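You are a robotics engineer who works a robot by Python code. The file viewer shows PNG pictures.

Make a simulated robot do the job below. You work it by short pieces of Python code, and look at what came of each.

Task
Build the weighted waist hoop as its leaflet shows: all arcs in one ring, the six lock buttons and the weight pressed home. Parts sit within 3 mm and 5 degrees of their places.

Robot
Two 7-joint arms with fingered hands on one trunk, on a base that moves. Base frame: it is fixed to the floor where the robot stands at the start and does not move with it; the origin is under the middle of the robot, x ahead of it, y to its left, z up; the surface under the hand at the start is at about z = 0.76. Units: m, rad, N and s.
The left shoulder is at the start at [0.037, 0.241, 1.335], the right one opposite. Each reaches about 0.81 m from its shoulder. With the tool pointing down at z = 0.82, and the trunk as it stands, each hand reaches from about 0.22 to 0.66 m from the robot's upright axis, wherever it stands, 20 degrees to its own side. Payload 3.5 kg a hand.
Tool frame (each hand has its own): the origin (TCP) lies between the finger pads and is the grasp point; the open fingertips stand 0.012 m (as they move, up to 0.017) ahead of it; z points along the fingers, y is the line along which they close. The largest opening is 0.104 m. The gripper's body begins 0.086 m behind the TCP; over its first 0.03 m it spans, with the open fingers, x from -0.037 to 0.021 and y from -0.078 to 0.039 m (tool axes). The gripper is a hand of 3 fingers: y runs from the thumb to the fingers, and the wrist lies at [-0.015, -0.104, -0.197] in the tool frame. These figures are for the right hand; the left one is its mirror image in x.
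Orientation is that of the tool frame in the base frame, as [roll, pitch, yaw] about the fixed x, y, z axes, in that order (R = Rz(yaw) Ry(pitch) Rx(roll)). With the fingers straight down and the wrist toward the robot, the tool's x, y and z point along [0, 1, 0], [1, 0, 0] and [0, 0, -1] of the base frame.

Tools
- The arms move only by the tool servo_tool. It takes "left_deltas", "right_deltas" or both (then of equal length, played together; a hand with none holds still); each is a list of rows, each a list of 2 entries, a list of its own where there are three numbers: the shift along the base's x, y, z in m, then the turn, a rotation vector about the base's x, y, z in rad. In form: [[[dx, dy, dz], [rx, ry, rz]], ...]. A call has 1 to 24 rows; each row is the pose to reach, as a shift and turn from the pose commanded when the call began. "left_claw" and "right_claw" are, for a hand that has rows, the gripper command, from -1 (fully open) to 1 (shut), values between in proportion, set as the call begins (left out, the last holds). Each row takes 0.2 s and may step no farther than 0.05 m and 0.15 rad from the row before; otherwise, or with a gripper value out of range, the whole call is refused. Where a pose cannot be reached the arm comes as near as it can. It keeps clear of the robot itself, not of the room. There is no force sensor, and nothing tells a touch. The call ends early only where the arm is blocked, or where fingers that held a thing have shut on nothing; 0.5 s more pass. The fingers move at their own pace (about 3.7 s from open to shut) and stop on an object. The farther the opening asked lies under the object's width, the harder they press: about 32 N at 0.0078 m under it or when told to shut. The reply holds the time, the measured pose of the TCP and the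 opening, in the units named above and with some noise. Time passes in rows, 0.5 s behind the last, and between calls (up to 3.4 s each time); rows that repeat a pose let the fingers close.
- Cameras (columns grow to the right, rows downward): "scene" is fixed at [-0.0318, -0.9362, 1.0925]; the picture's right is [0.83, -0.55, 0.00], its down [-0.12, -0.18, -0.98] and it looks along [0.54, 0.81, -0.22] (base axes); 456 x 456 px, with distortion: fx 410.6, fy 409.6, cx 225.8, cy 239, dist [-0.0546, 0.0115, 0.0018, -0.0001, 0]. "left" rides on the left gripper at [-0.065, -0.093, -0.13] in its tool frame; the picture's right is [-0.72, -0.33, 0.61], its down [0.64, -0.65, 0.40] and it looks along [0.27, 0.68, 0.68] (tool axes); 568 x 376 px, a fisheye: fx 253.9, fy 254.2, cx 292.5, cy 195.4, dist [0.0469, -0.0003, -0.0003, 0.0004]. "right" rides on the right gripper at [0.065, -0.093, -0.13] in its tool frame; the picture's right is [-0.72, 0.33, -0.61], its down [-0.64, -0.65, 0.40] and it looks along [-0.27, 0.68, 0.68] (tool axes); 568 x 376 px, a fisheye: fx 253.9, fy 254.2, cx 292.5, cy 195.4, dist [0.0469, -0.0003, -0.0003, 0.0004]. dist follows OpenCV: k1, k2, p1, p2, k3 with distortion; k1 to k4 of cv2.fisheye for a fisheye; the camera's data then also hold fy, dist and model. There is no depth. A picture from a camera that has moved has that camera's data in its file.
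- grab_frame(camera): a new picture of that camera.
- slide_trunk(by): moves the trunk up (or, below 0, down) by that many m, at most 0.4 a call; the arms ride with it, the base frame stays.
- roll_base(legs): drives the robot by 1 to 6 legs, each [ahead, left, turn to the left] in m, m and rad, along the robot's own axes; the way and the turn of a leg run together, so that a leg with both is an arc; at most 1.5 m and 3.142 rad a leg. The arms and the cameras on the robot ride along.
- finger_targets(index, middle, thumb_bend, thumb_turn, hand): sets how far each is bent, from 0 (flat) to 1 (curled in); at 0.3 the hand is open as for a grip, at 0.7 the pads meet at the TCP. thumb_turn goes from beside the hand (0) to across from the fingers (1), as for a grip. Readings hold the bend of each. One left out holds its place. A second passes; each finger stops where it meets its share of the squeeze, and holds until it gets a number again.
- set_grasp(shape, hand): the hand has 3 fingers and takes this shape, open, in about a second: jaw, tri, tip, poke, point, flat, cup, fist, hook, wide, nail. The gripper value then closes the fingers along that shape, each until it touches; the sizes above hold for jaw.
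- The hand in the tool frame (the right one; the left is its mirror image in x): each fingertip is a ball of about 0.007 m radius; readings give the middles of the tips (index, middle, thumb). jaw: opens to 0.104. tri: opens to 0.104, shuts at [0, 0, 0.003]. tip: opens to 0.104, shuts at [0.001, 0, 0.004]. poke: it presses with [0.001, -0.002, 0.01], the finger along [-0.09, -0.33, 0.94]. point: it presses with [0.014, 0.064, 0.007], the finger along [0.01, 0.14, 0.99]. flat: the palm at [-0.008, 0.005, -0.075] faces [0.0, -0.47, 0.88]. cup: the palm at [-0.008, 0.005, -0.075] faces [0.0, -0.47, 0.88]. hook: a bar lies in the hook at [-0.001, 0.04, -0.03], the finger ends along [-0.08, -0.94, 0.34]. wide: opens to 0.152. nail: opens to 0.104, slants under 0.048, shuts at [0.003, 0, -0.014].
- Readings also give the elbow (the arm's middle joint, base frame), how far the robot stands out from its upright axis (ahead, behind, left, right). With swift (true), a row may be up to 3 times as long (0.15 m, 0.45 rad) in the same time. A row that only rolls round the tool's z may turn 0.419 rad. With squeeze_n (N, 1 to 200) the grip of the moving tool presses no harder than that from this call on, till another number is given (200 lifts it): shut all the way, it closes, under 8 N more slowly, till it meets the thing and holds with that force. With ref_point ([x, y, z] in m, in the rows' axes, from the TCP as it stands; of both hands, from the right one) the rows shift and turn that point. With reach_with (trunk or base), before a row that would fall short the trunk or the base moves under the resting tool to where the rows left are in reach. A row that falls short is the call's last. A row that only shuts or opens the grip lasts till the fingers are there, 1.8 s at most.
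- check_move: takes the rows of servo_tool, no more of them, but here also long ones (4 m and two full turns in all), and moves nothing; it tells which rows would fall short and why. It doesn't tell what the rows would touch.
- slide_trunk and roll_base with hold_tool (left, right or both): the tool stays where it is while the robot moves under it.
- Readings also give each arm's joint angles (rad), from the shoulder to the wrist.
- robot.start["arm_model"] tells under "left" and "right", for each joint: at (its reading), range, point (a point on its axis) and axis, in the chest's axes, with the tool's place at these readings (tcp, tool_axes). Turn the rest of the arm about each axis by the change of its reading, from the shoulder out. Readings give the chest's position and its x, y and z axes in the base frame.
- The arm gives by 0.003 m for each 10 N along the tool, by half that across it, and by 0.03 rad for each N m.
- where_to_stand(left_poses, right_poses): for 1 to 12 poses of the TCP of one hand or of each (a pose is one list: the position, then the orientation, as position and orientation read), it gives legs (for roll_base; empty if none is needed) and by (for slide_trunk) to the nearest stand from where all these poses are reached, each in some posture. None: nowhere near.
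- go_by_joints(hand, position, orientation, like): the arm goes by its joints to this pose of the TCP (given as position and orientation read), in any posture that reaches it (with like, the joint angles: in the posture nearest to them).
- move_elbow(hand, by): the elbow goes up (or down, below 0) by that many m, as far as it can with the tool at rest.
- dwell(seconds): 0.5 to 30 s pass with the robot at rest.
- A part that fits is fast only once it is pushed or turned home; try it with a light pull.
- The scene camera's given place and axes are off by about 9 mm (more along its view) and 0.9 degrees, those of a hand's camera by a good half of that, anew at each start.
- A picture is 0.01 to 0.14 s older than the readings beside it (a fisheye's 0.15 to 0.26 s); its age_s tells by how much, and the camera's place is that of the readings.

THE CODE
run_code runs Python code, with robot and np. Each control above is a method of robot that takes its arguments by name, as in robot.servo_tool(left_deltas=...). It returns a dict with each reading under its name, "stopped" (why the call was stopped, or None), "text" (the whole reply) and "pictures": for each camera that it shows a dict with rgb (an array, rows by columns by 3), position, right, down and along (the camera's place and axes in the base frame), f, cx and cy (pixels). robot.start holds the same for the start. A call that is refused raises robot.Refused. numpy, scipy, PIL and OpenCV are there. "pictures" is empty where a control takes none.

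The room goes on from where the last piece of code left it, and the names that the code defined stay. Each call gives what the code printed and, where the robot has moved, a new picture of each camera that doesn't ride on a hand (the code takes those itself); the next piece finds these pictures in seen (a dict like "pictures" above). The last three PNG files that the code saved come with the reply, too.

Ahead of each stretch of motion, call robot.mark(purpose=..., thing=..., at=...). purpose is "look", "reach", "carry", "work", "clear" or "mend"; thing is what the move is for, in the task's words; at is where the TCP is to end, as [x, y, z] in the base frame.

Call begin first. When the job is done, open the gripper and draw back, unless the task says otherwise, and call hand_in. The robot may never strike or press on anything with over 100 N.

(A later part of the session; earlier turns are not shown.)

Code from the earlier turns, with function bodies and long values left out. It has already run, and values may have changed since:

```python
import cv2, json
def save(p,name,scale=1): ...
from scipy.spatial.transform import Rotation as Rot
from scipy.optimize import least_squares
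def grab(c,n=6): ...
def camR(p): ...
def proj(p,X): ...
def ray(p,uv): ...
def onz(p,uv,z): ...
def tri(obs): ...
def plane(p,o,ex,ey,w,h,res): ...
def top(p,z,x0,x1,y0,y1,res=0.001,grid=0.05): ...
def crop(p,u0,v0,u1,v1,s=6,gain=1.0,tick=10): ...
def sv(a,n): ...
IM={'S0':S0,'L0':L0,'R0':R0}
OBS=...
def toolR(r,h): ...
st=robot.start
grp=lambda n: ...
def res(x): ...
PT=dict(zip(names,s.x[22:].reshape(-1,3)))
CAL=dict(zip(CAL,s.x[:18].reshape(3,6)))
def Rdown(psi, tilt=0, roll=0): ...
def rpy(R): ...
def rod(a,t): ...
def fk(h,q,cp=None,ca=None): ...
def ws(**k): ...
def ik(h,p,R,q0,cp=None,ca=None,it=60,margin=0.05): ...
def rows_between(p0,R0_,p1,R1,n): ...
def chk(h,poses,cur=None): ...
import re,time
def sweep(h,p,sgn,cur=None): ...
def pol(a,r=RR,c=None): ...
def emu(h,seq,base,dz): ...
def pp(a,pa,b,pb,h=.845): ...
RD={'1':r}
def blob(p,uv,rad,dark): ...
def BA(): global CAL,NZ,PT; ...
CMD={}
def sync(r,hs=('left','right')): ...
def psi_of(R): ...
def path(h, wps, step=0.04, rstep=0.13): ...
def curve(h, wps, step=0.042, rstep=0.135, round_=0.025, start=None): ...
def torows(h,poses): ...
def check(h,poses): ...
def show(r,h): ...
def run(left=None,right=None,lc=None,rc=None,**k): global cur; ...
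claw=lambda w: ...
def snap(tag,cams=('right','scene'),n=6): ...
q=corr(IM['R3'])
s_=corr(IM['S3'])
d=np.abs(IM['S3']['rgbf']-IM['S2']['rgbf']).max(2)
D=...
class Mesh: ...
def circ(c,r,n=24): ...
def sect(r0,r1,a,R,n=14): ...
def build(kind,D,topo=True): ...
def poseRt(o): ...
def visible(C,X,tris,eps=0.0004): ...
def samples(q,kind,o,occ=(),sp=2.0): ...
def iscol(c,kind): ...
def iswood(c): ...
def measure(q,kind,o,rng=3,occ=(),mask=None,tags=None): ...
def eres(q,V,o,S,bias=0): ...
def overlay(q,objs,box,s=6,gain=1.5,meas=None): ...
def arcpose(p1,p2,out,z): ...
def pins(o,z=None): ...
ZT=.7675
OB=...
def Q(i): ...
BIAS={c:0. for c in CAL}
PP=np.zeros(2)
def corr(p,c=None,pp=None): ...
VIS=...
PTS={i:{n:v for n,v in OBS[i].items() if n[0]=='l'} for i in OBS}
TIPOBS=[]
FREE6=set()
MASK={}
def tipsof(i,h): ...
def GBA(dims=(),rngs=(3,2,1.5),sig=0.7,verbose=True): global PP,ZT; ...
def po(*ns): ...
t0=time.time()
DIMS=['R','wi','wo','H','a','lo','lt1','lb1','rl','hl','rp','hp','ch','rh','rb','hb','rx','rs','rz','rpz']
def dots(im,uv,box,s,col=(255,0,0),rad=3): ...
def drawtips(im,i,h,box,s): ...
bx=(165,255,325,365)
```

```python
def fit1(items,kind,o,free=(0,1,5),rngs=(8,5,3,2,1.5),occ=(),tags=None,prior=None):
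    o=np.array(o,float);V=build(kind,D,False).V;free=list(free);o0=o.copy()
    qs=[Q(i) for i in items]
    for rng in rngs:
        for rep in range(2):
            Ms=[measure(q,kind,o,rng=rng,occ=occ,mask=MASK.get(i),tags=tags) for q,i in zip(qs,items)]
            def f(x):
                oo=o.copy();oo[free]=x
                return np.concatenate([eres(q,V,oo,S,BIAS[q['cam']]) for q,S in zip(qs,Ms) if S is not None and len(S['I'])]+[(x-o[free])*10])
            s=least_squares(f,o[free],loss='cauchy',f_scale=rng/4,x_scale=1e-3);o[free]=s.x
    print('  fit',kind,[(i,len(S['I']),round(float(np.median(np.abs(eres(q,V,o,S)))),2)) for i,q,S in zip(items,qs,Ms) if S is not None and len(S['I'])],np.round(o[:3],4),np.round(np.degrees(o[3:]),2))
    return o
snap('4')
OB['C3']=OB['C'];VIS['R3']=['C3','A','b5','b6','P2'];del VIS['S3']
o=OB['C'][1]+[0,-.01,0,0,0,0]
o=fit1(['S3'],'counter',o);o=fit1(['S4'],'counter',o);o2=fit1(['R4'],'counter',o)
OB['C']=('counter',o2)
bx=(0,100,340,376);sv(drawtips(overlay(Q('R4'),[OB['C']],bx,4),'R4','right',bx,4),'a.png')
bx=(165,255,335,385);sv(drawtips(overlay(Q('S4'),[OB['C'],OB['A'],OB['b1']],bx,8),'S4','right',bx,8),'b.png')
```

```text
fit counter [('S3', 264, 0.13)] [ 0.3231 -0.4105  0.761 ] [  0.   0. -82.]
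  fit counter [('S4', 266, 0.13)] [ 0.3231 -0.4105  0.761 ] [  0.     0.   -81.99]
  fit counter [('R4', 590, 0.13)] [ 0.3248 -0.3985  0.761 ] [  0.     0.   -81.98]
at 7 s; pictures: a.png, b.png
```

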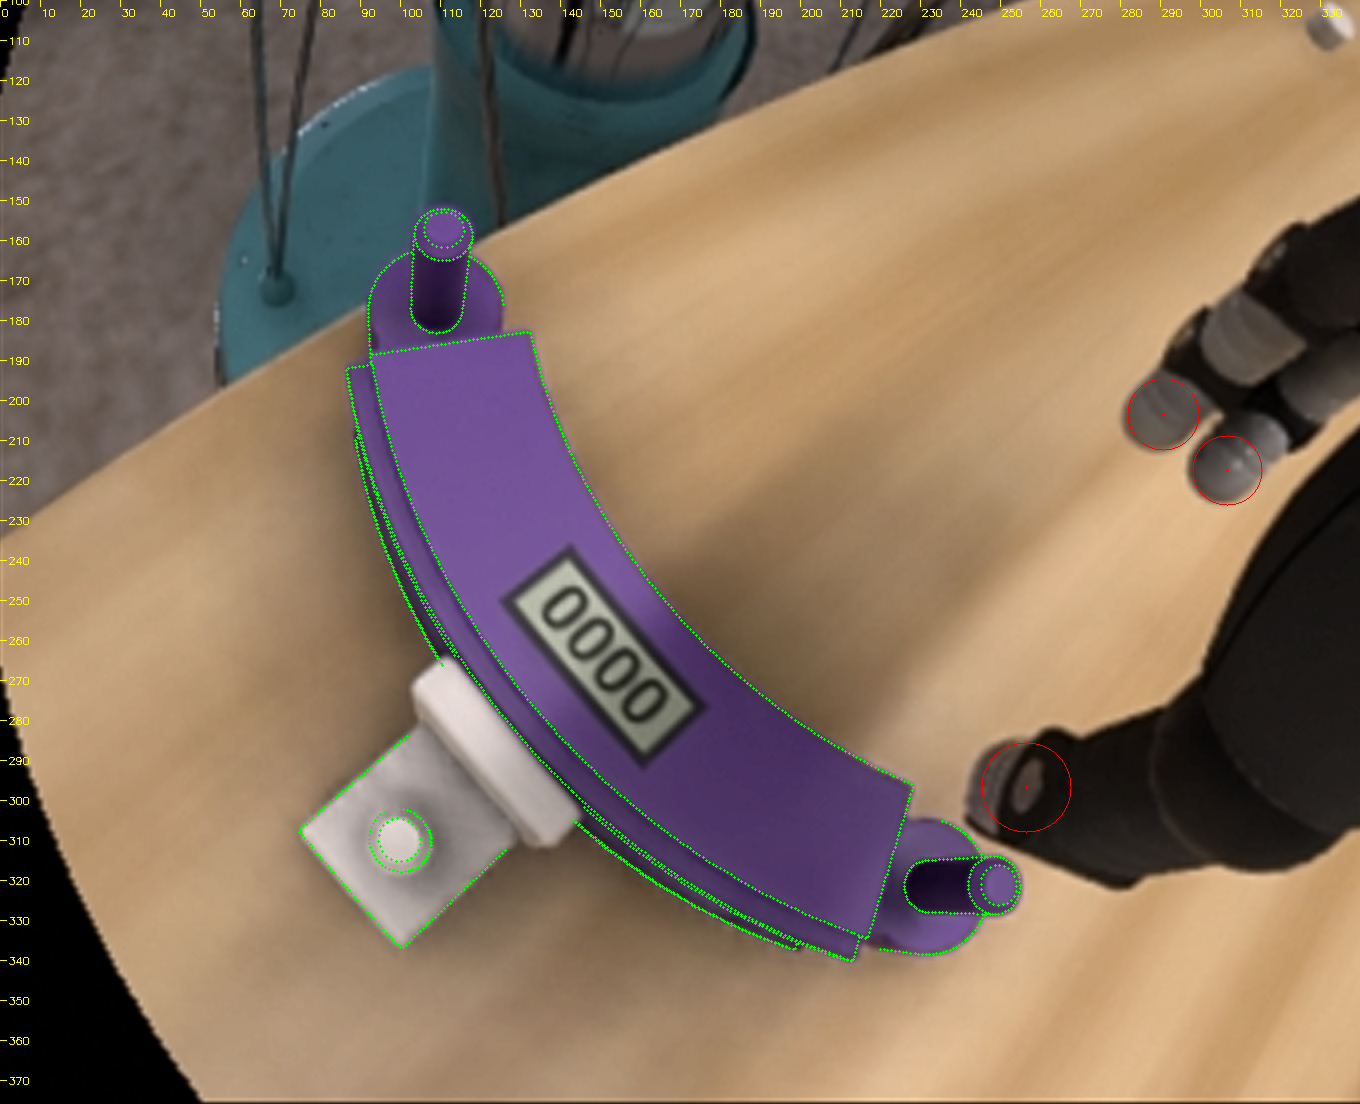

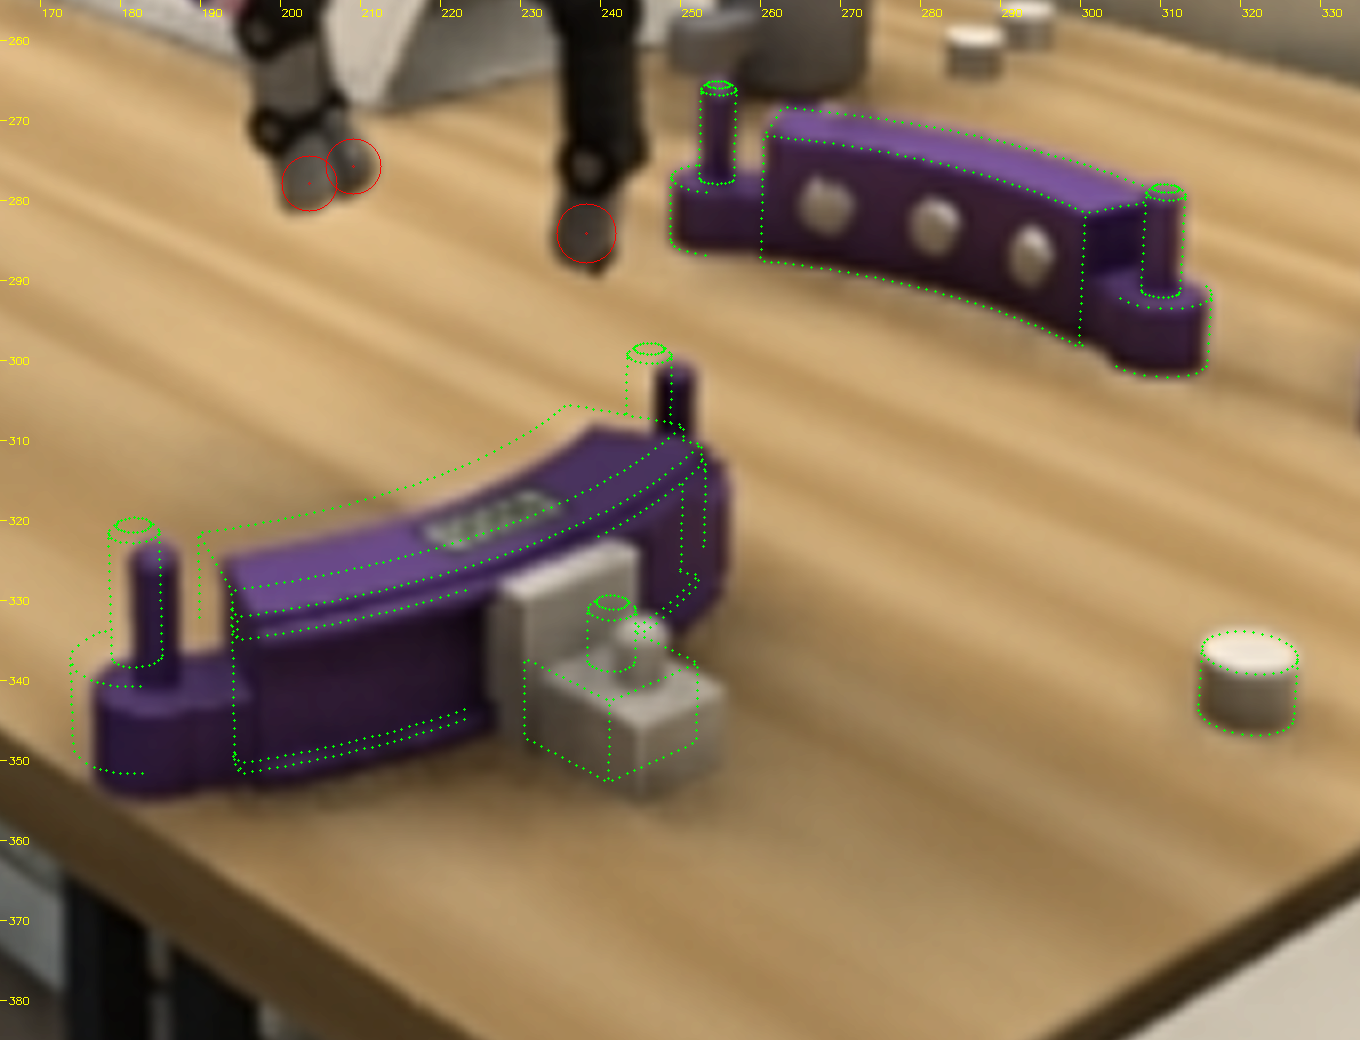

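```python
cur=robot.dwell(seconds=1.0);show(cur,'right')
snap('4')
o=fit1(['S4'],'counter',o,rngs=(12,8,5,3,2,1.5));o2=fit1(['R4'],'counter',o)
OB['C']=('counter',o2)
print(IM['R4']['position'],IM['R3']['position'])
bx=(0,100,340,376);sv(drawtips(overlay(Q('R4'),[OB['C']],bx,4),'R4','right',bx,4),'a.png')
bx=(165,255,335,385);sv(drawtips(overlay(Q('S4'),[OB['C'],OB['A'],OB['b1']],bx,8),'S4','right',bx,8),'b.png')
```

```text
t 7.6 right [0.3637, -0.332, 0.8451] psi 110.89 err mm [-0.3  0.   0.1] mrad [-2.2  1.3 -1.9] w 0.0624 stopped None
   tips [[0.0062, 0.0379, 0.004], [-0.0113, 0.038, 0.0044], [0.0008, -0.0388, 0.0025]] q [-0.939, 0.559, 0.576, 2.269, 1.415, -1.213, -1.346] elbow [0.2039, -0.5925, 1.1039]
  fit counter [('S4', 265, 0.14)] [ 0.3231 -0.4105  0.761 ] [  0.     0.   -81.99]
  fit counter [('R4', 571, 0.12)] [ 0.3238 -0.4121  0.761 ] [  0.     0.   -81.78]
[ 0.3358 -0.4423  0.9752] [ 0.3356 -0.4427  0.9751]
at 8 s; pictures: scene, a.png, b.png
```

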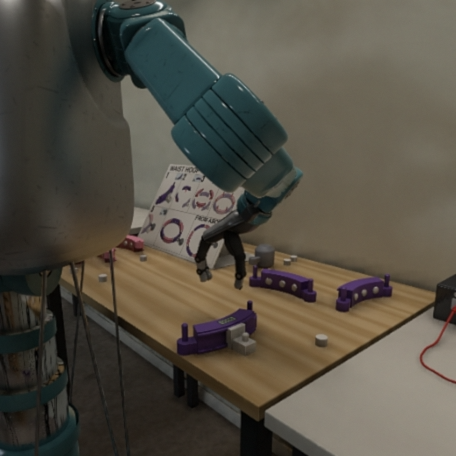

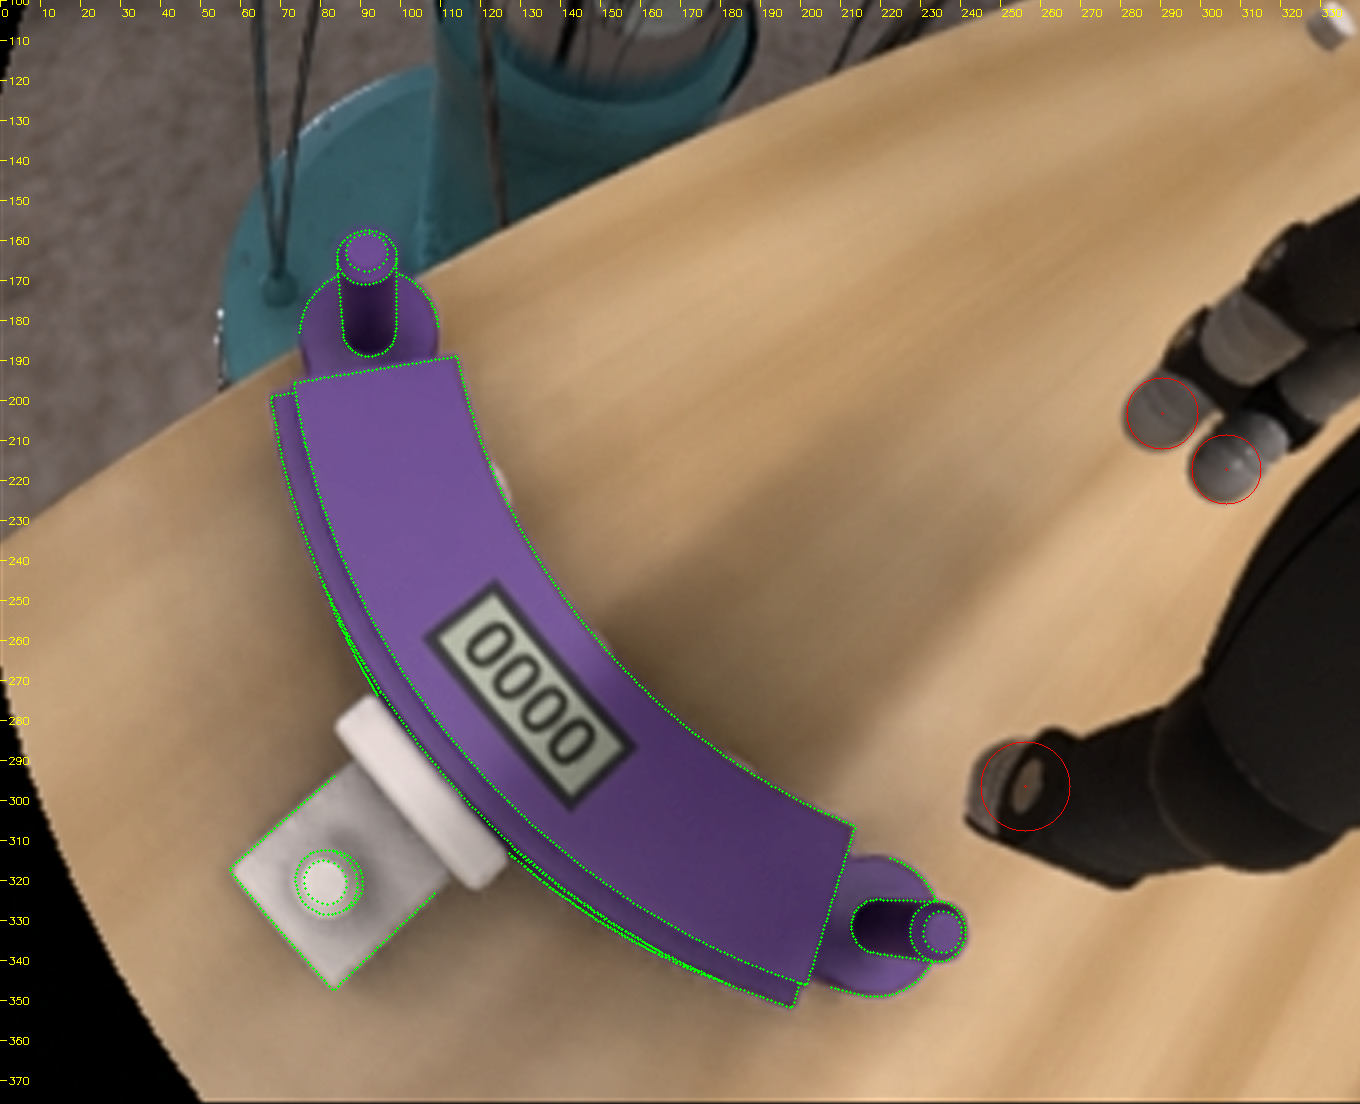

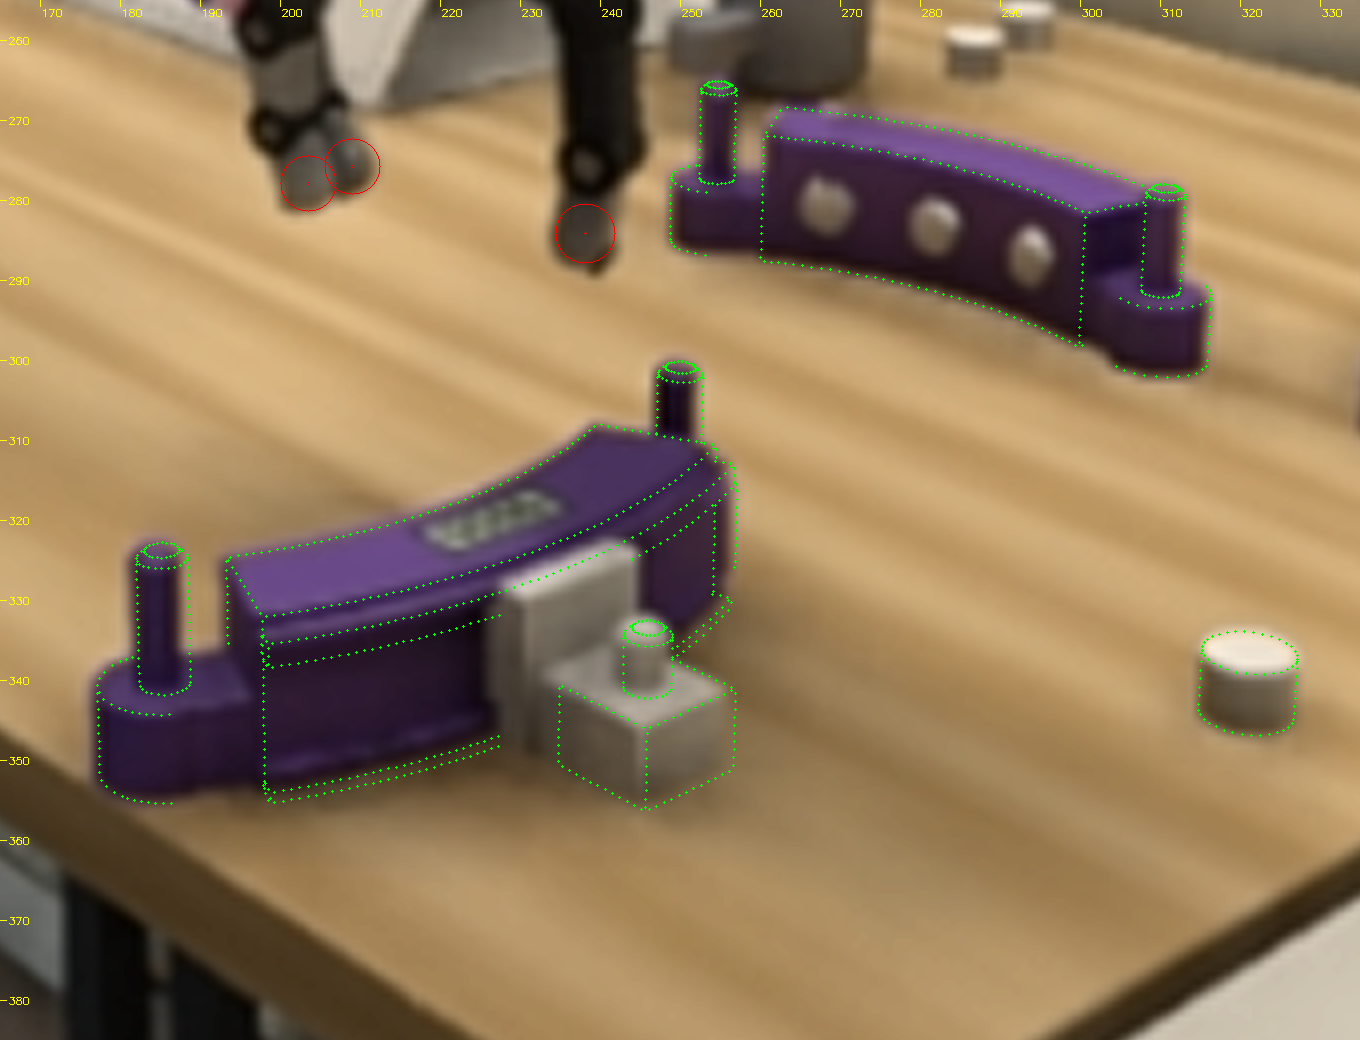

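```python
import inspect
D.update(lb0=.003,lb1=.006,lt0=.032,rz0=.002)
_b0=build
def build(kind,D,topo=True):
    m=Mesh();R=D['R'];k=dict(topo=topo)
    if kind not in('purple','counter','pink'): return _b0(kind,D,topo)
    a=D['a']/R
    m.prism(sect(R-D['wi'],R+D['wo'],a,R),0,D['H'],strip=True,tag='body',noedge=(13,27) if kind=='pink' else (),**k)
    m.prism(sect(R+D['wo']-.001,R+D['wo']+D['lo'],a,R),D['lt0'],D['lt1'],strip=True,tag='lip',**k)
    m.prism(sect(R+D['wo']-.001,R+D['wo']+D['lo'],a,R),D['lb0'],D['lb1'],strip=True,tag='lipb',**k)
    for sg in(-1,1):
        t=sg*np.pi/6;u=np.array([np.cos(t),np.sin(t)]);c=R*u-[R,0];tn=sg*np.array([-u[1],u[0]])
        th=np.linspace(0,np.pi,15);t2=sg*(a-.003);u2=np.array([np.cos(t2),np.sin(t2)])
        L=np.vstack([c+D['rl']*(np.outer(np.cos(th),u)+np.outer(np.sin(th),tn)),(R-D['rl']+.0005)*u2-[R,0],(R+D['rl']-.0005)*u2-[R,0]])
        if kind=='pink':
            m.prism(L,D['hl'],D['H'],tag='lug%d'%sg,noedge=(14,15,16),**k); m.prism(circ(c,D['rh']),D['hl'],D['H'],inv=True,bot=False,tag='hole%d'%sg,**k)
        else:
            m.prism(L,0,D['hl'],tag='lug%d'%sg,noedge=(14,15,16),**k)
            m.prism(circ(c,D['rp']),D['hl'],D['hp']-D['ch'],tag='pin%d'%sg,**k)
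            m.prism(circ(c,D['rp']),D['hp']-D['ch'],D['hp'],circ(c,D['rp']-D['ch']),bot=False,tag='tip%d'%sg,**k)
    if kind=='counter':
        c=np.array([D['rx']-R,0]);s=D['rs']
        m.prism(c+np.array([[-s,-s],[s,-s],[s,s],[-s,s]]),D['rz0'],D['rz'],tag='run',noedge=(3,),**k)
        m.prism([[.02,-.016],[c[0]-s,-.016],[c[0]-s,.016],[.02,.016]],0.002,.036,tag='x',**k)
        m.prism(circ(c,D['rp']),D['rz'],D['rpz']-D['ch'],tag='rpin',**k)
        m.prism(circ(c,D['rp']),D['rpz']-D['ch'],D['rpz'],circ(c,D['rp']-D['ch']),bot=False,tag='rtip',**k)
    m.V=np.vstack(m.V);m.T=np.array(m.T);return m
DIMS+=['lb0','lt0','rz0']
del VIS['R3'];del NZ['R3']
VIS['R4']=['C','A','b5','b6','P2'];VIS['S4']=['C']
q=Q('R4');tp=tipsof('R4','right');print(proj(q,tp),proj(Q('S4'),tp))
TIPOBS=[('R4','right',0,(290.4,203.2),1.2),('R4','right',1,(306.3,216.8),1.2),('S4','right',0,(203.3,278.0),.6),('S4','right',1,(207.9,276),.6)]
GBA(DIMS,(3,2,1.5));po('A','B','C')
Rm,t=poseRt(OB['A'][1]);L=(onz(Q('R0'),[(219.5,218.7),(235.7,223.6),(250.2,231.7)],ZT+.0195)-t)@Rm+[D['R'],0,0];print(np.degrees(np.arctan2(L[:,1],L[:,0])),np.hypot(L[:,0],L[:,1]))
```

```text
[[290.5697 203.2122]
 [306.4998 217.3294]
 [256.3241 296.5638]] [[203.5205 277.8498]
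 [208.9936 275.7438]
 [238.1778 284.086 ]]
ZT 0.7612 +-0.0007 pp [-0.5157 -0.3799] {'scene': -0.12, 'left': 0.0, 'right': 0.0}
scene [  1.4271   1.1319 -14.7662  -9.7274   1.3612  -2.5473] [1.8532 0.897  2.0796 1.089  2.2818 0.8124]
left [  4.4627  -0.0567  -1.3666  -2.4459   1.8376 -15.1083] [1.1683 1.015  1.004  2.3257 2.0062 1.7976]
right [ 5.0048 -0.6345  4.0332 -4.8812  1.7183  6.2982] [0.6423 0.635  0.8926 1.9099 1.7357 1.6495]
{'R': 148.92, 'wi': 14.74, 'wo': 14.25, 'H': 39.13, 'a': 61.18, 'lo': 4.6, 'lt1': 36.08, 'lb1': 3.3, 'rl': 13.74, 'hl': 19.84, 'rp': 5.26, 'hp': 49.13, 'ch': 1.79, 'rh': 5.96, 'rb': 10.03, 'hb': 14.11, 'rx': 193.56, 'rs': 12.69, 'rz': 18.23, 'rpz': 31.98, 'lb0': 2.12, 'lt0': 33.19, 'rz0': -0.48}
{('S0', 'A'): (160, 0.08), ('S0', 'B'): (151, 0.09), ('S0', 'C0'): (229, 0.1), ('S0', 'P1'): (43, 0.07), ('S0', 'P2'): (53, 0.11), ('S0', 'b1'): (55, 0.08), ('S0', 'b2'): (52, 0.04), ('S0', 'b3'): (42, 0.09), ('S0', 'b4'): (51, 0.06), ('S0', 'b5'): (53, 0.06), ('L0', 'A'): (183, 0.07), ('L0', 'B'): (172, 0.06), ('L0', 'P1'): (88, 0.08), ('L0', 'b3'): (50, 0.09), ('L0', 'b4'): (38, 0.08), ('R0', 'A'): (206, 0.09), ('R0', 'B'): (113, 0.1), ('R0', 'C0'): (138, 0.09), ('R0', 'b1'): (50, 0.06), ('R0', 'b2'): (44, 0.06), ('R0', 'b3'): (51, 0.05), ('R0', 'b4'): (48, 0.11), ('R2', 'P1'): (151, 0.09), ('R2', 'P2'): (196, 0.14), ('R2', 'b4'): (51, 0.06), ('R2', 'b5'): (35, 0.15), ('R2', 'A'): (85, 0.08), ('L2', 'P1'): (145, 0.09), ('L2', 'P2'): (173, 0.14), ('L2', 'b4'): (45, 0.07), ('L2', 'b5'): (40, 0.09), ('L2', 'b6'): (39, 0.06), ('L2', 'b3'): (51, 0.05), ('R1', 'P1'): (142, 0.1), ('R1', 'P2'): (184, 0.14), ('R1', 'b4'): (47, 0.06), ('R1', 'b5'): (42, 0.1), ('L1', 'P1'): (125, 0.08), ('L1', 'P2'): (158, 0.09), ('L1', 'b4'): (37, 0.06), ('L1', 'b5'): (42, 0.1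), ('R4', 'C'): (567, 0.08), ('R4', 'A'): (148, 0.09), ('R4', 'b5'): (54, 0.07), ('R4', 'b6'): (54, 0.09), ('R4', 'P2'): (78, 0.11), ('S4', 'C'): (252, 0.09)}
{'L0': [-0.5, 0.3, 0.2, -0.0, -0.5, 0.5], 'R0': [0.4, -0.2, 0.1, 0.5, 0.1, -0.3], 'R2': [-0.4, -0.4, -0.7, 0.1, -1.1, 0.0], 'L2': [0.1, -0.4, 0.4, 0.5, -0.2, -0.4], 'R1': [0.5, 0.3, -0.3, -0.1, 0.2, 0.1], 'L1': [0.6, 0.0, -0.6, -0.6, 0.8, -0.6], 'R4': [-0.3, 0.2, 0.9, -0.6, 0.9, 0.4]}
A [ 0.581  -0.2737  0.7612] [ 0.   0.  16.4]
B [ 0.6759 -0.4048  0.7612] [ 0.    0.   90.91]
C [ 0.324  -0.4111  0.7612] [  0.     0.   -81.83]
[ 14.8304  -0.2414 -15.0965] [0.1336 0.1337 0.1346]
at 8 s; pictures: none, as the robot has not moved
```

```python
def grip_pose(o,ang,thumb_out,dr=0.0,h=.024):
    Rm,t=poseRt(o);a=np.radians(ang);p=Rm@np.array([(D['R']+dr)*np.cos(a)-D['R'],(D['R']+dr)*np.sin(a),h])+t
    ps=np.degrees(o[5])+ang+(180 if thumb_out else 0)
    return p,ps
p,ps=grip_pose(OB['C'][1],14,True,.001);print(p,ps)
robot.mark(purpose='reach',thing='purple arc with the counter',at=list(map(float,p)))
run(right=curve('right',[(p[0],p[1],.84,ps),(*p,ps)],step=.03,round_=.022),rc=claw(.054))
snap('5')
o=fit1(['R5'],'counter',OB['C'][1]);o=fit1(['S5'],'counter',OB['C'][1],rngs=(2,1.5))
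bx=(60,50,400,376);sv(drawtips(overlay(Q('R5'),[OB['C']],bx,3.5),'R5','right',bx,3.5),'a.png')
bx=(165,255,335,385);sv(drawtips(overlay(Q('S5'),[OB['C']],bx,7),'S5','right',bx,7),'b.png')
```

```text
[ 0.3594 -0.4025  0.7852] 112.17143339301198
t 9.1 right [0.3586, -0.4033, 0.7829] psi 111.92 err mm [-0.8 -0.8 -2.3] mrad [ 0.5  0.2 -4.4] w 0.054 stopped None
   tips [[0.0065, 0.0333, 0.0044], [-0.0115, 0.034, 0.0042], [-0.0003, -0.0336, 0.0027]] q [-0.86, 0.356, 0.656, 1.974, 1.41, -1.372, -1.756] elbow [0.159, -0.5665, 1.0741]
   NOTE ["right joints allow a turn about the tool's z of: [1.047, -3.665]"]
  fit counter [('R5', 410, 0.26)] [ 0.326  -0.4137  0.7612] [  0.     0.   -82.05]
  fit counter [('S5', 226, 0.15)] [ 0.3239 -0.411   0.7612] [  0.     0.   -81.76]
at 9 s; pictures: scene, a.png, b.png
```

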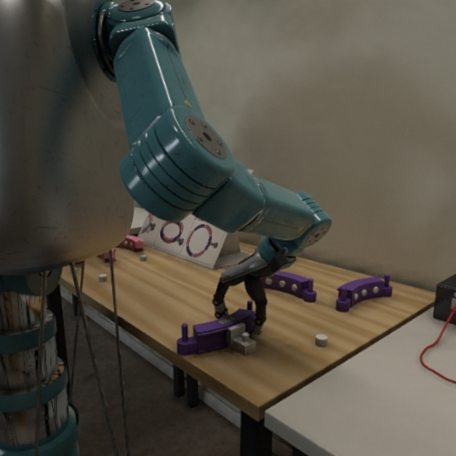

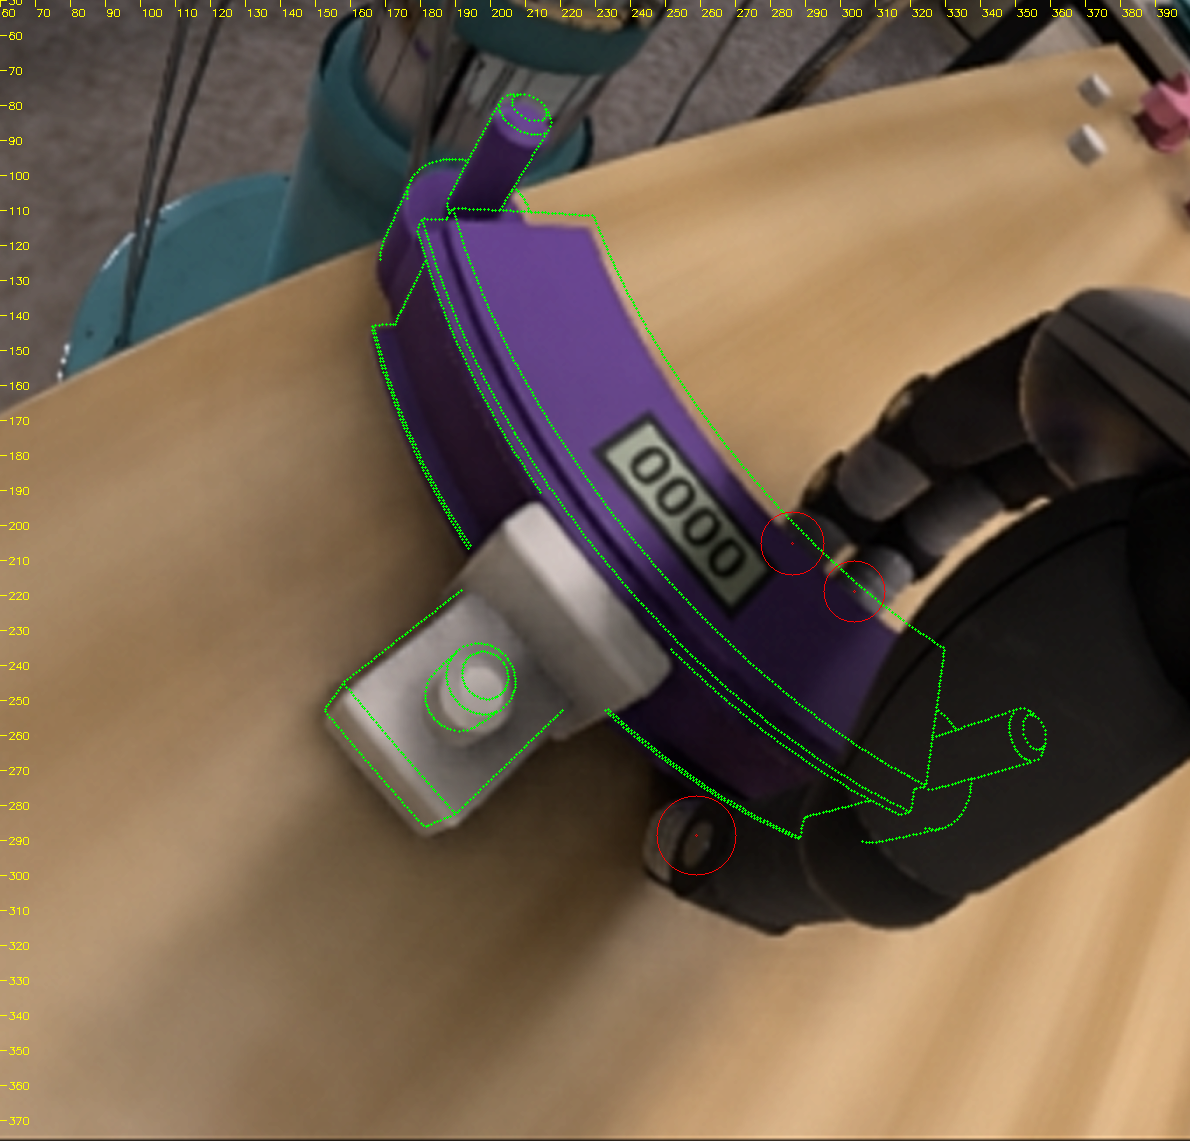

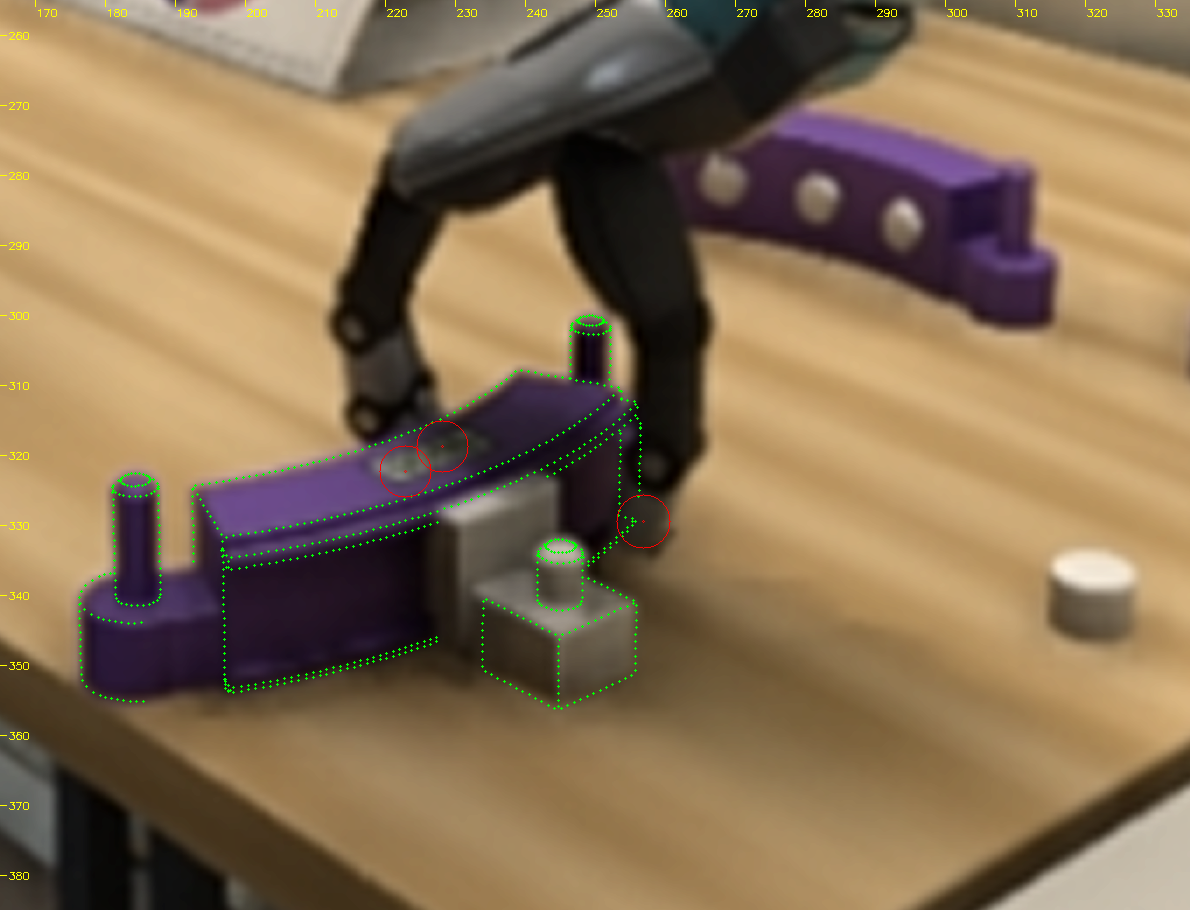

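```python
def hold(h,n=1): return [tuple(CMD[h])]*n
run(right=hold('right'),rc=1,squeeze_n=22)
snap('6')
o=fit1(['R6'],'counter',OB['C'][1]);o=fit1(['S6'],'counter',o,rngs=(2,1.5));o=fit1(['R6'],'counter',o,free=range(6),rngs=(3,2,1.5));o=fit1(['S6','R6'],'counter',o,free=range(6),rngs=(2,1.5))
OB['C6']=('counter',o)
bx=(60,50,400,376);sv(drawtips(overlay(Q('R6'),[OB['C6']],bx,3.5),'R6','right',bx,3.5),'a.png')
bx=(165,255,335,385);sv(drawtips(overlay(Q('S6'),[OB['C6']],bx,7),'S6','right',bx,7),'b.png')
```

```text
t 10.9 right [0.3585, -0.4033, 0.7826] psi 111.92 err mm [-0.9 -0.8 -2.6] mrad [-0.5 -0.2 -4.4] w 0.0246 stopped None
   tips [[0.0059, 0.0169, 0.0044], [-0.0118, 0.0195, 0.0024], [0.0002, -0.022, 0.0031]] q [-0.86, 0.356, 0.654, 1.974, 1.408, -1.372, -1.756] elbow [0.159, -0.5665, 1.0741]
   NOTE ["right joints allow a turn about the tool's z of: [1.047, -3.665]"]
  fit counter [('R6', 407, 0.29)] [ 0.3266 -0.4148  0.7612] [  0.     0.   -84.34]
  fit counter [('S6', 202, 0.13)] [ 0.325  -0.4121  0.7612] [  0.     0.   -83.92]
  fit counter [('R6', 417, 0.16)] [ 0.3263 -0.4133  0.7601] [  0.18   1.07 -84.33]
  fit counter [('S6', 191, 0.59), ('R6', 417, 0.17)] [ 0.3263 -0.4133  0.7603] [  0.22   1.09 -84.34]
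at 11 s; pictures: scene, a.png, b.png
```

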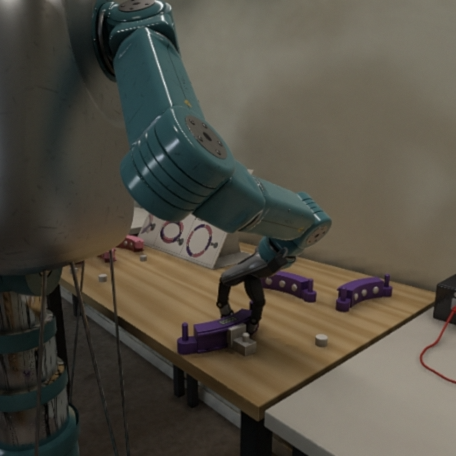

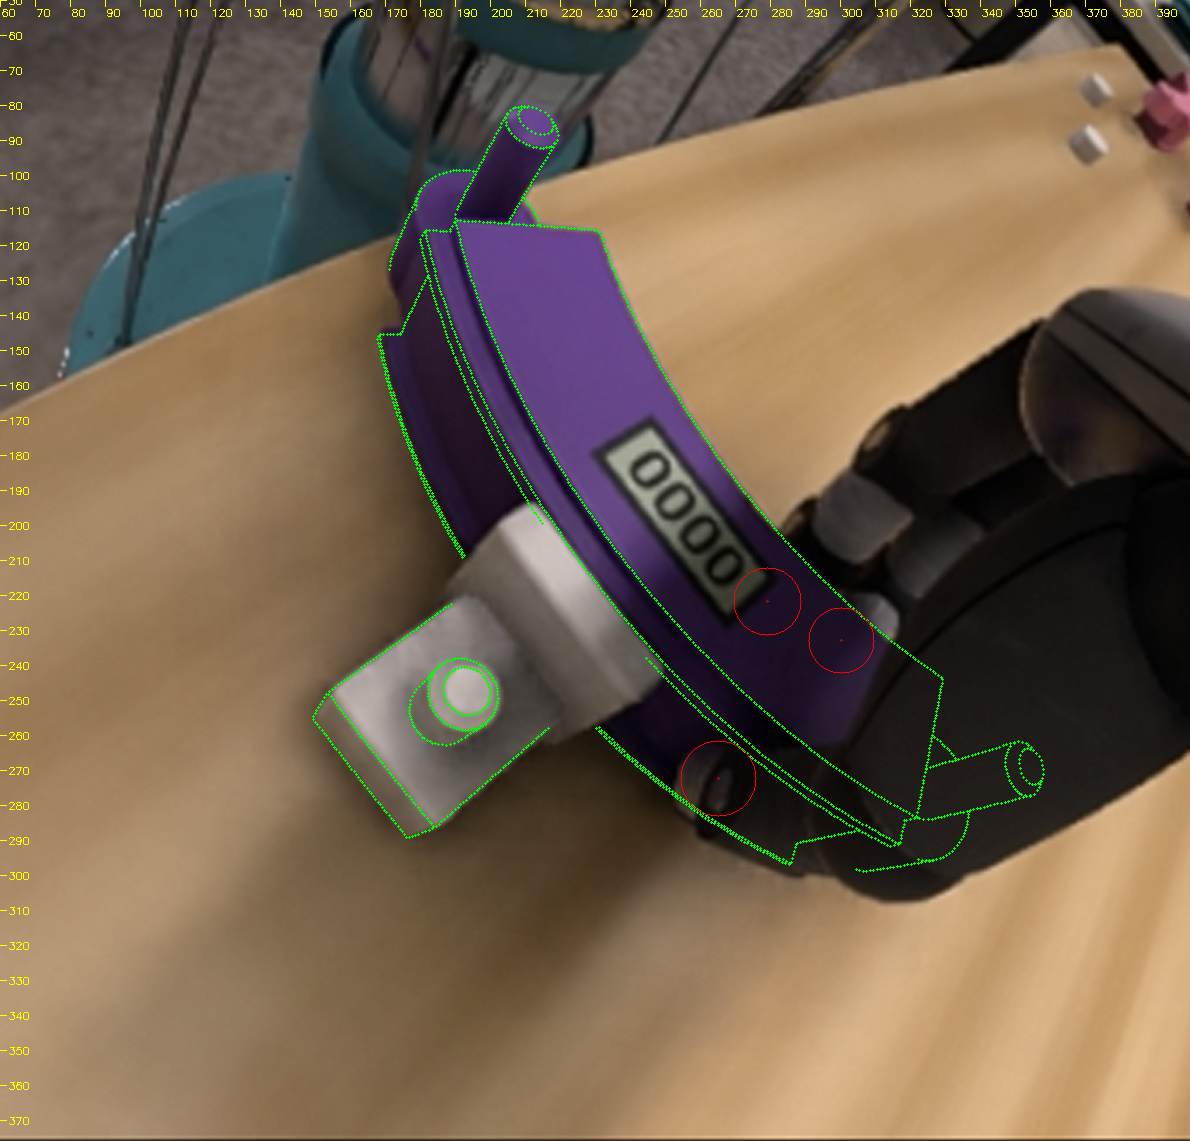

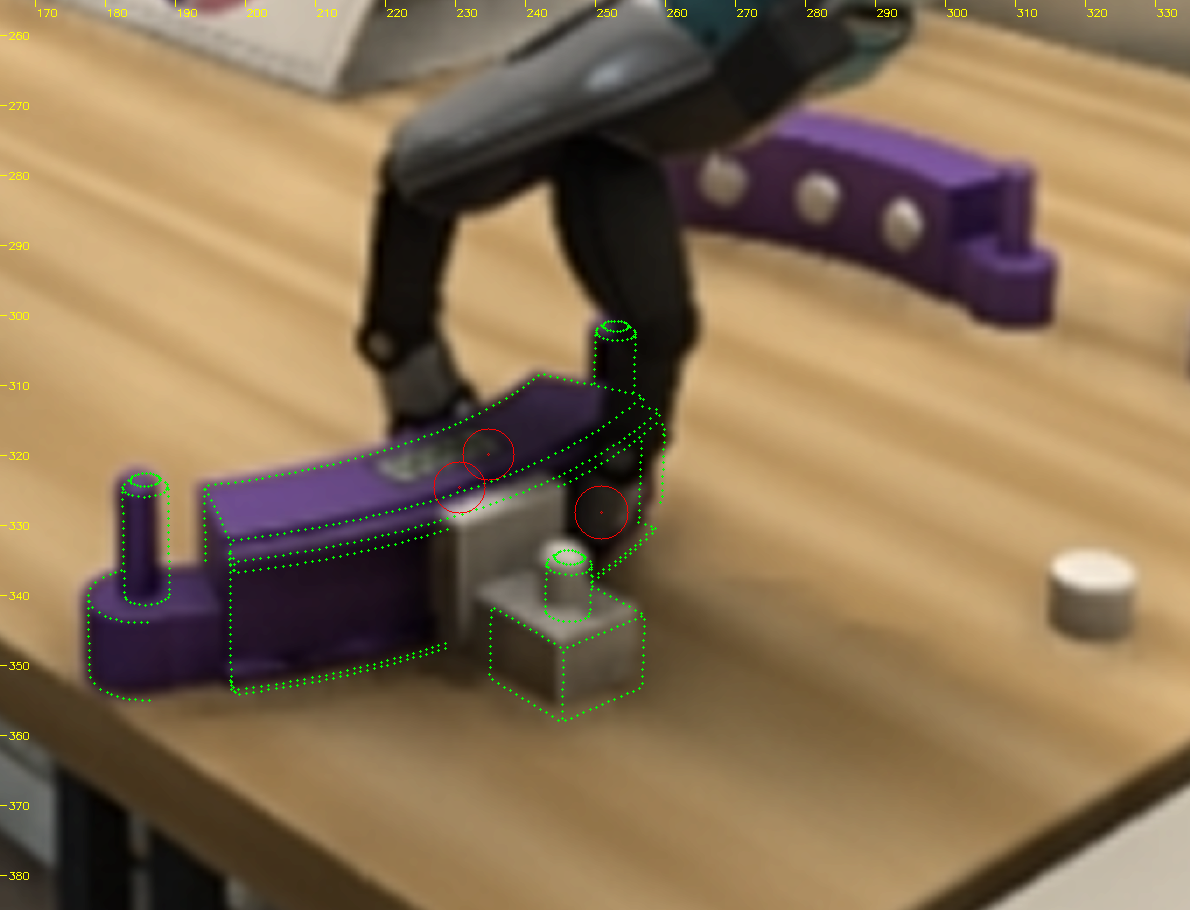

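```python
MOUNT={}
for h,ks in(('right',['R1','R2','R4','R5','R6']),('left',['L1','L2'])):
    ps=[];Rs=[]
    for k in ks:
        r=IM[k]['read'] if 't' in IM[k]['read'] else RD[k[1]]; IM[k]['read']={a:b for a,b in r.items() if a!='pictures'}
        Rt=toolR(r,h);ps.append((IM[k]['position']-r[h+'_position'])@Rt);Rs.append(camR(IM[k])@Rt);print(k,ps[-1],Rs[-1].ravel())
    U,_,Vt=np.linalg.svd(np.mean(Rs,0));MOUNT[h]=(np.array([.065 if h=='right' else -.065,-.093,-.13]),U@Vt)
def camfit(i,objs,rngs=(5,3,2,1.5),sp=.002,sr=.003,occ=(),v=True):
    nz=NZ.get(i,np.zeros(6)).copy();c=IM[i]['cam'];Vs=[build(k,D,False).V for k,o in objs]
    for rng in rngs:
        q=corr(IM[i],CAL[c]+nz)
        Ms=[measure(q,k,o,rng=rng,occ=[b for j,b in enumerate(objs) if j!=n and np.linalg.norm(b[1][:3]-o[:3])<.3]+list(occ),mask=MASK.get(i)) for n,(k,o) in enumerate(objs)]
        def e(x):
            q=corr(IM[i],CAL[c]+x);return [eres(q,V,o,S) if S is not None and len(S['I']) else np.zeros(0) for V,(k,o),S in zip(Vs,objs,Ms)]
        for it in range(2):
            w=1/np.sqrt(1+(np.concatenate(e(nz))/(rng/(2 if it==0 else 4)))**2)
            nz=least_squares(lambda x:np.r_[np.concatenate(e(x))*w/.7,x/np.r_[[sp]*3,[sr]*3]],nz,x_scale=1e-3).x
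    NZ[i]=nz;Rm=camR(IM[i])
    if v: print('  cam',i,'world shift mm',np.round(nz[:3]@Rm*1e3,1),'turn mrad',np.round(nz[3:]@Rm*1e3,1),[(len(a),round(float(np.median(np.abs(a))),2)) for a in e(nz) if len(a)])
def tcp_true(i):
    h=IM[i]['cam'];q=corr(IM[i],NZ.get(i,np.zeros(6)));Rt=camR(q).T@MOUNT[h][1];return q['position']-Rt@MOUNT[h][0],Rt
def cmp(i):
    h=IM[i]['cam'];p,Rt=tcp_true(i);r=IM[i]['read'];pc,Rc=IM[i]['cmd'][h]
    print('  ',i,'true-read',np.round((p-r[h+'_position'])*1e3,1),np.round(Rot.from_matrix(Rt@toolR(r,h).T).as_rotvec()*1e3,1),'true-cmd',np.round((p-pc)*1e3,1),np.round(Rot.from_matrix(Rt@Rc.T).as_rotvec()*1e3,1))
camfit('R5',[OB[k] for k in['C','b5','b6','P2']]);cmp('R4');cmp('R5')
for k in['R1','R2','R4','R5','R6']:
    r=IM[k]['read'];p,R,_,_=fk('right',r['right_joint angles'],r['chest position'],r['chest axes']);print(k,(p-r['right_position'])*1e3,Rot.from_matrix(R@toolR(r,'right').T).as_rotvec()*1e3,r['chest position'],r['left_position'],r['robot x, y, heading'])
bx=(0,0,568,376);sv(overlay(Q('R5'),[OB[k] for k in['C','b5','b6','P2','A']],bx,2.7),'a.png')
```

```text
R1 [ 0.0651 -0.093  -0.1294] [-0.719   0.3275 -0.6131 -0.6407 -0.6543  0.4019 -0.2695  0.6817  0.6802]
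R2 [ 0.0638 -0.0923 -0.1287] [-0.719   0.3257 -0.6139 -0.6401 -0.6544  0.4026 -0.2706  0.6825  0.679 ]
R4 [ 0.0657 -0.0933 -0.1298] [-0.7197  0.3272 -0.6124 -0.6409 -0.6522  0.4048 -0.267   0.6838  0.6791]
R5 [ 0.0642 -0.0933 -0.1287] [-0.7201  0.3249 -0.6131 -0.6391 -0.6546  0.4038 -0.2701  0.6826  0.6791]
R6 [ 0.0642 -0.0934 -0.1285] [-0.7203  0.3245 -0.6131 -0.6391 -0.6541  0.4047 -0.2697  0.6833  0.6785]
L1 [-0.0636 -0.0922 -0.1303] [-0.7199 -0.3269  0.6123  0.6404 -0.6531  0.4042  0.2677  0.6831  0.6795]
L2 [-0.0643 -0.0923 -0.131 ] [-0.7194 -0.3279  0.6123  0.641  -0.6531  0.4032  0.2677  0.6825  0.6801]
  cam R5 world shift mm [-1.7  1.3  1.4] turn mrad [ 0.6 -2.1  1. ] [(437, 0.27), (54, 0.08), (54, 0.1), (76, 0.09)]
   R4 true-read [-0.8  0.  -1. ] [0.5 1.  1.2] true-cmd [-1.1  0.  -0.9] [-1.7  2.3 -0.7]
   R5 true-read [-0.6  1.4  0.2] [ 0.7 -1.9 -0.2] true-cmd [-1.4  0.7 -2.1] [ 1.2 -1.7 -4.6]
R1 [-0.3366 -0.2011  0.5666] [-1.06   -1.4906 -0.1537] [0.0336, -0.1844, 1.3351] [0.2928, 0.157, 1.0994] [0.0226, -0.1989, 0.768]
R2 [-1.331  -0.9442 -1.7329] [-1.6716  1.0415 -1.4952] [0.0437, -0.1744, 1.2555] [0.292, 0.1561, 1.0203] [0.0227, -0.1992, 0.768]
R4 [ 0.3823  0.6922 -0.7209] [-1.496  -1.2402  1.9449] [0.045, -0.1728, 1.2555] [0.2918, 0.1566, 1.0189] [0.0228, -0.1991, 0.768]
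R5 [ 1.19    1.2537 -0.1214] [-1.3109 -0.4445 -0.5338] [0.045, -0.1728, 1.2555] [0.2918, 0.1566, 1.0189] [0.0228, -0.1991, 0.768]
R6 [ 0.8144  1.3463 -0.2717] [-1.3594  0.8885  1.0855] [0.0451, -0.1728, 1.2555] [0.2918, 0.1566, 1.0188] [0.0228, -0.1991, 0.768]
at 11 s; pictures: a.png
```

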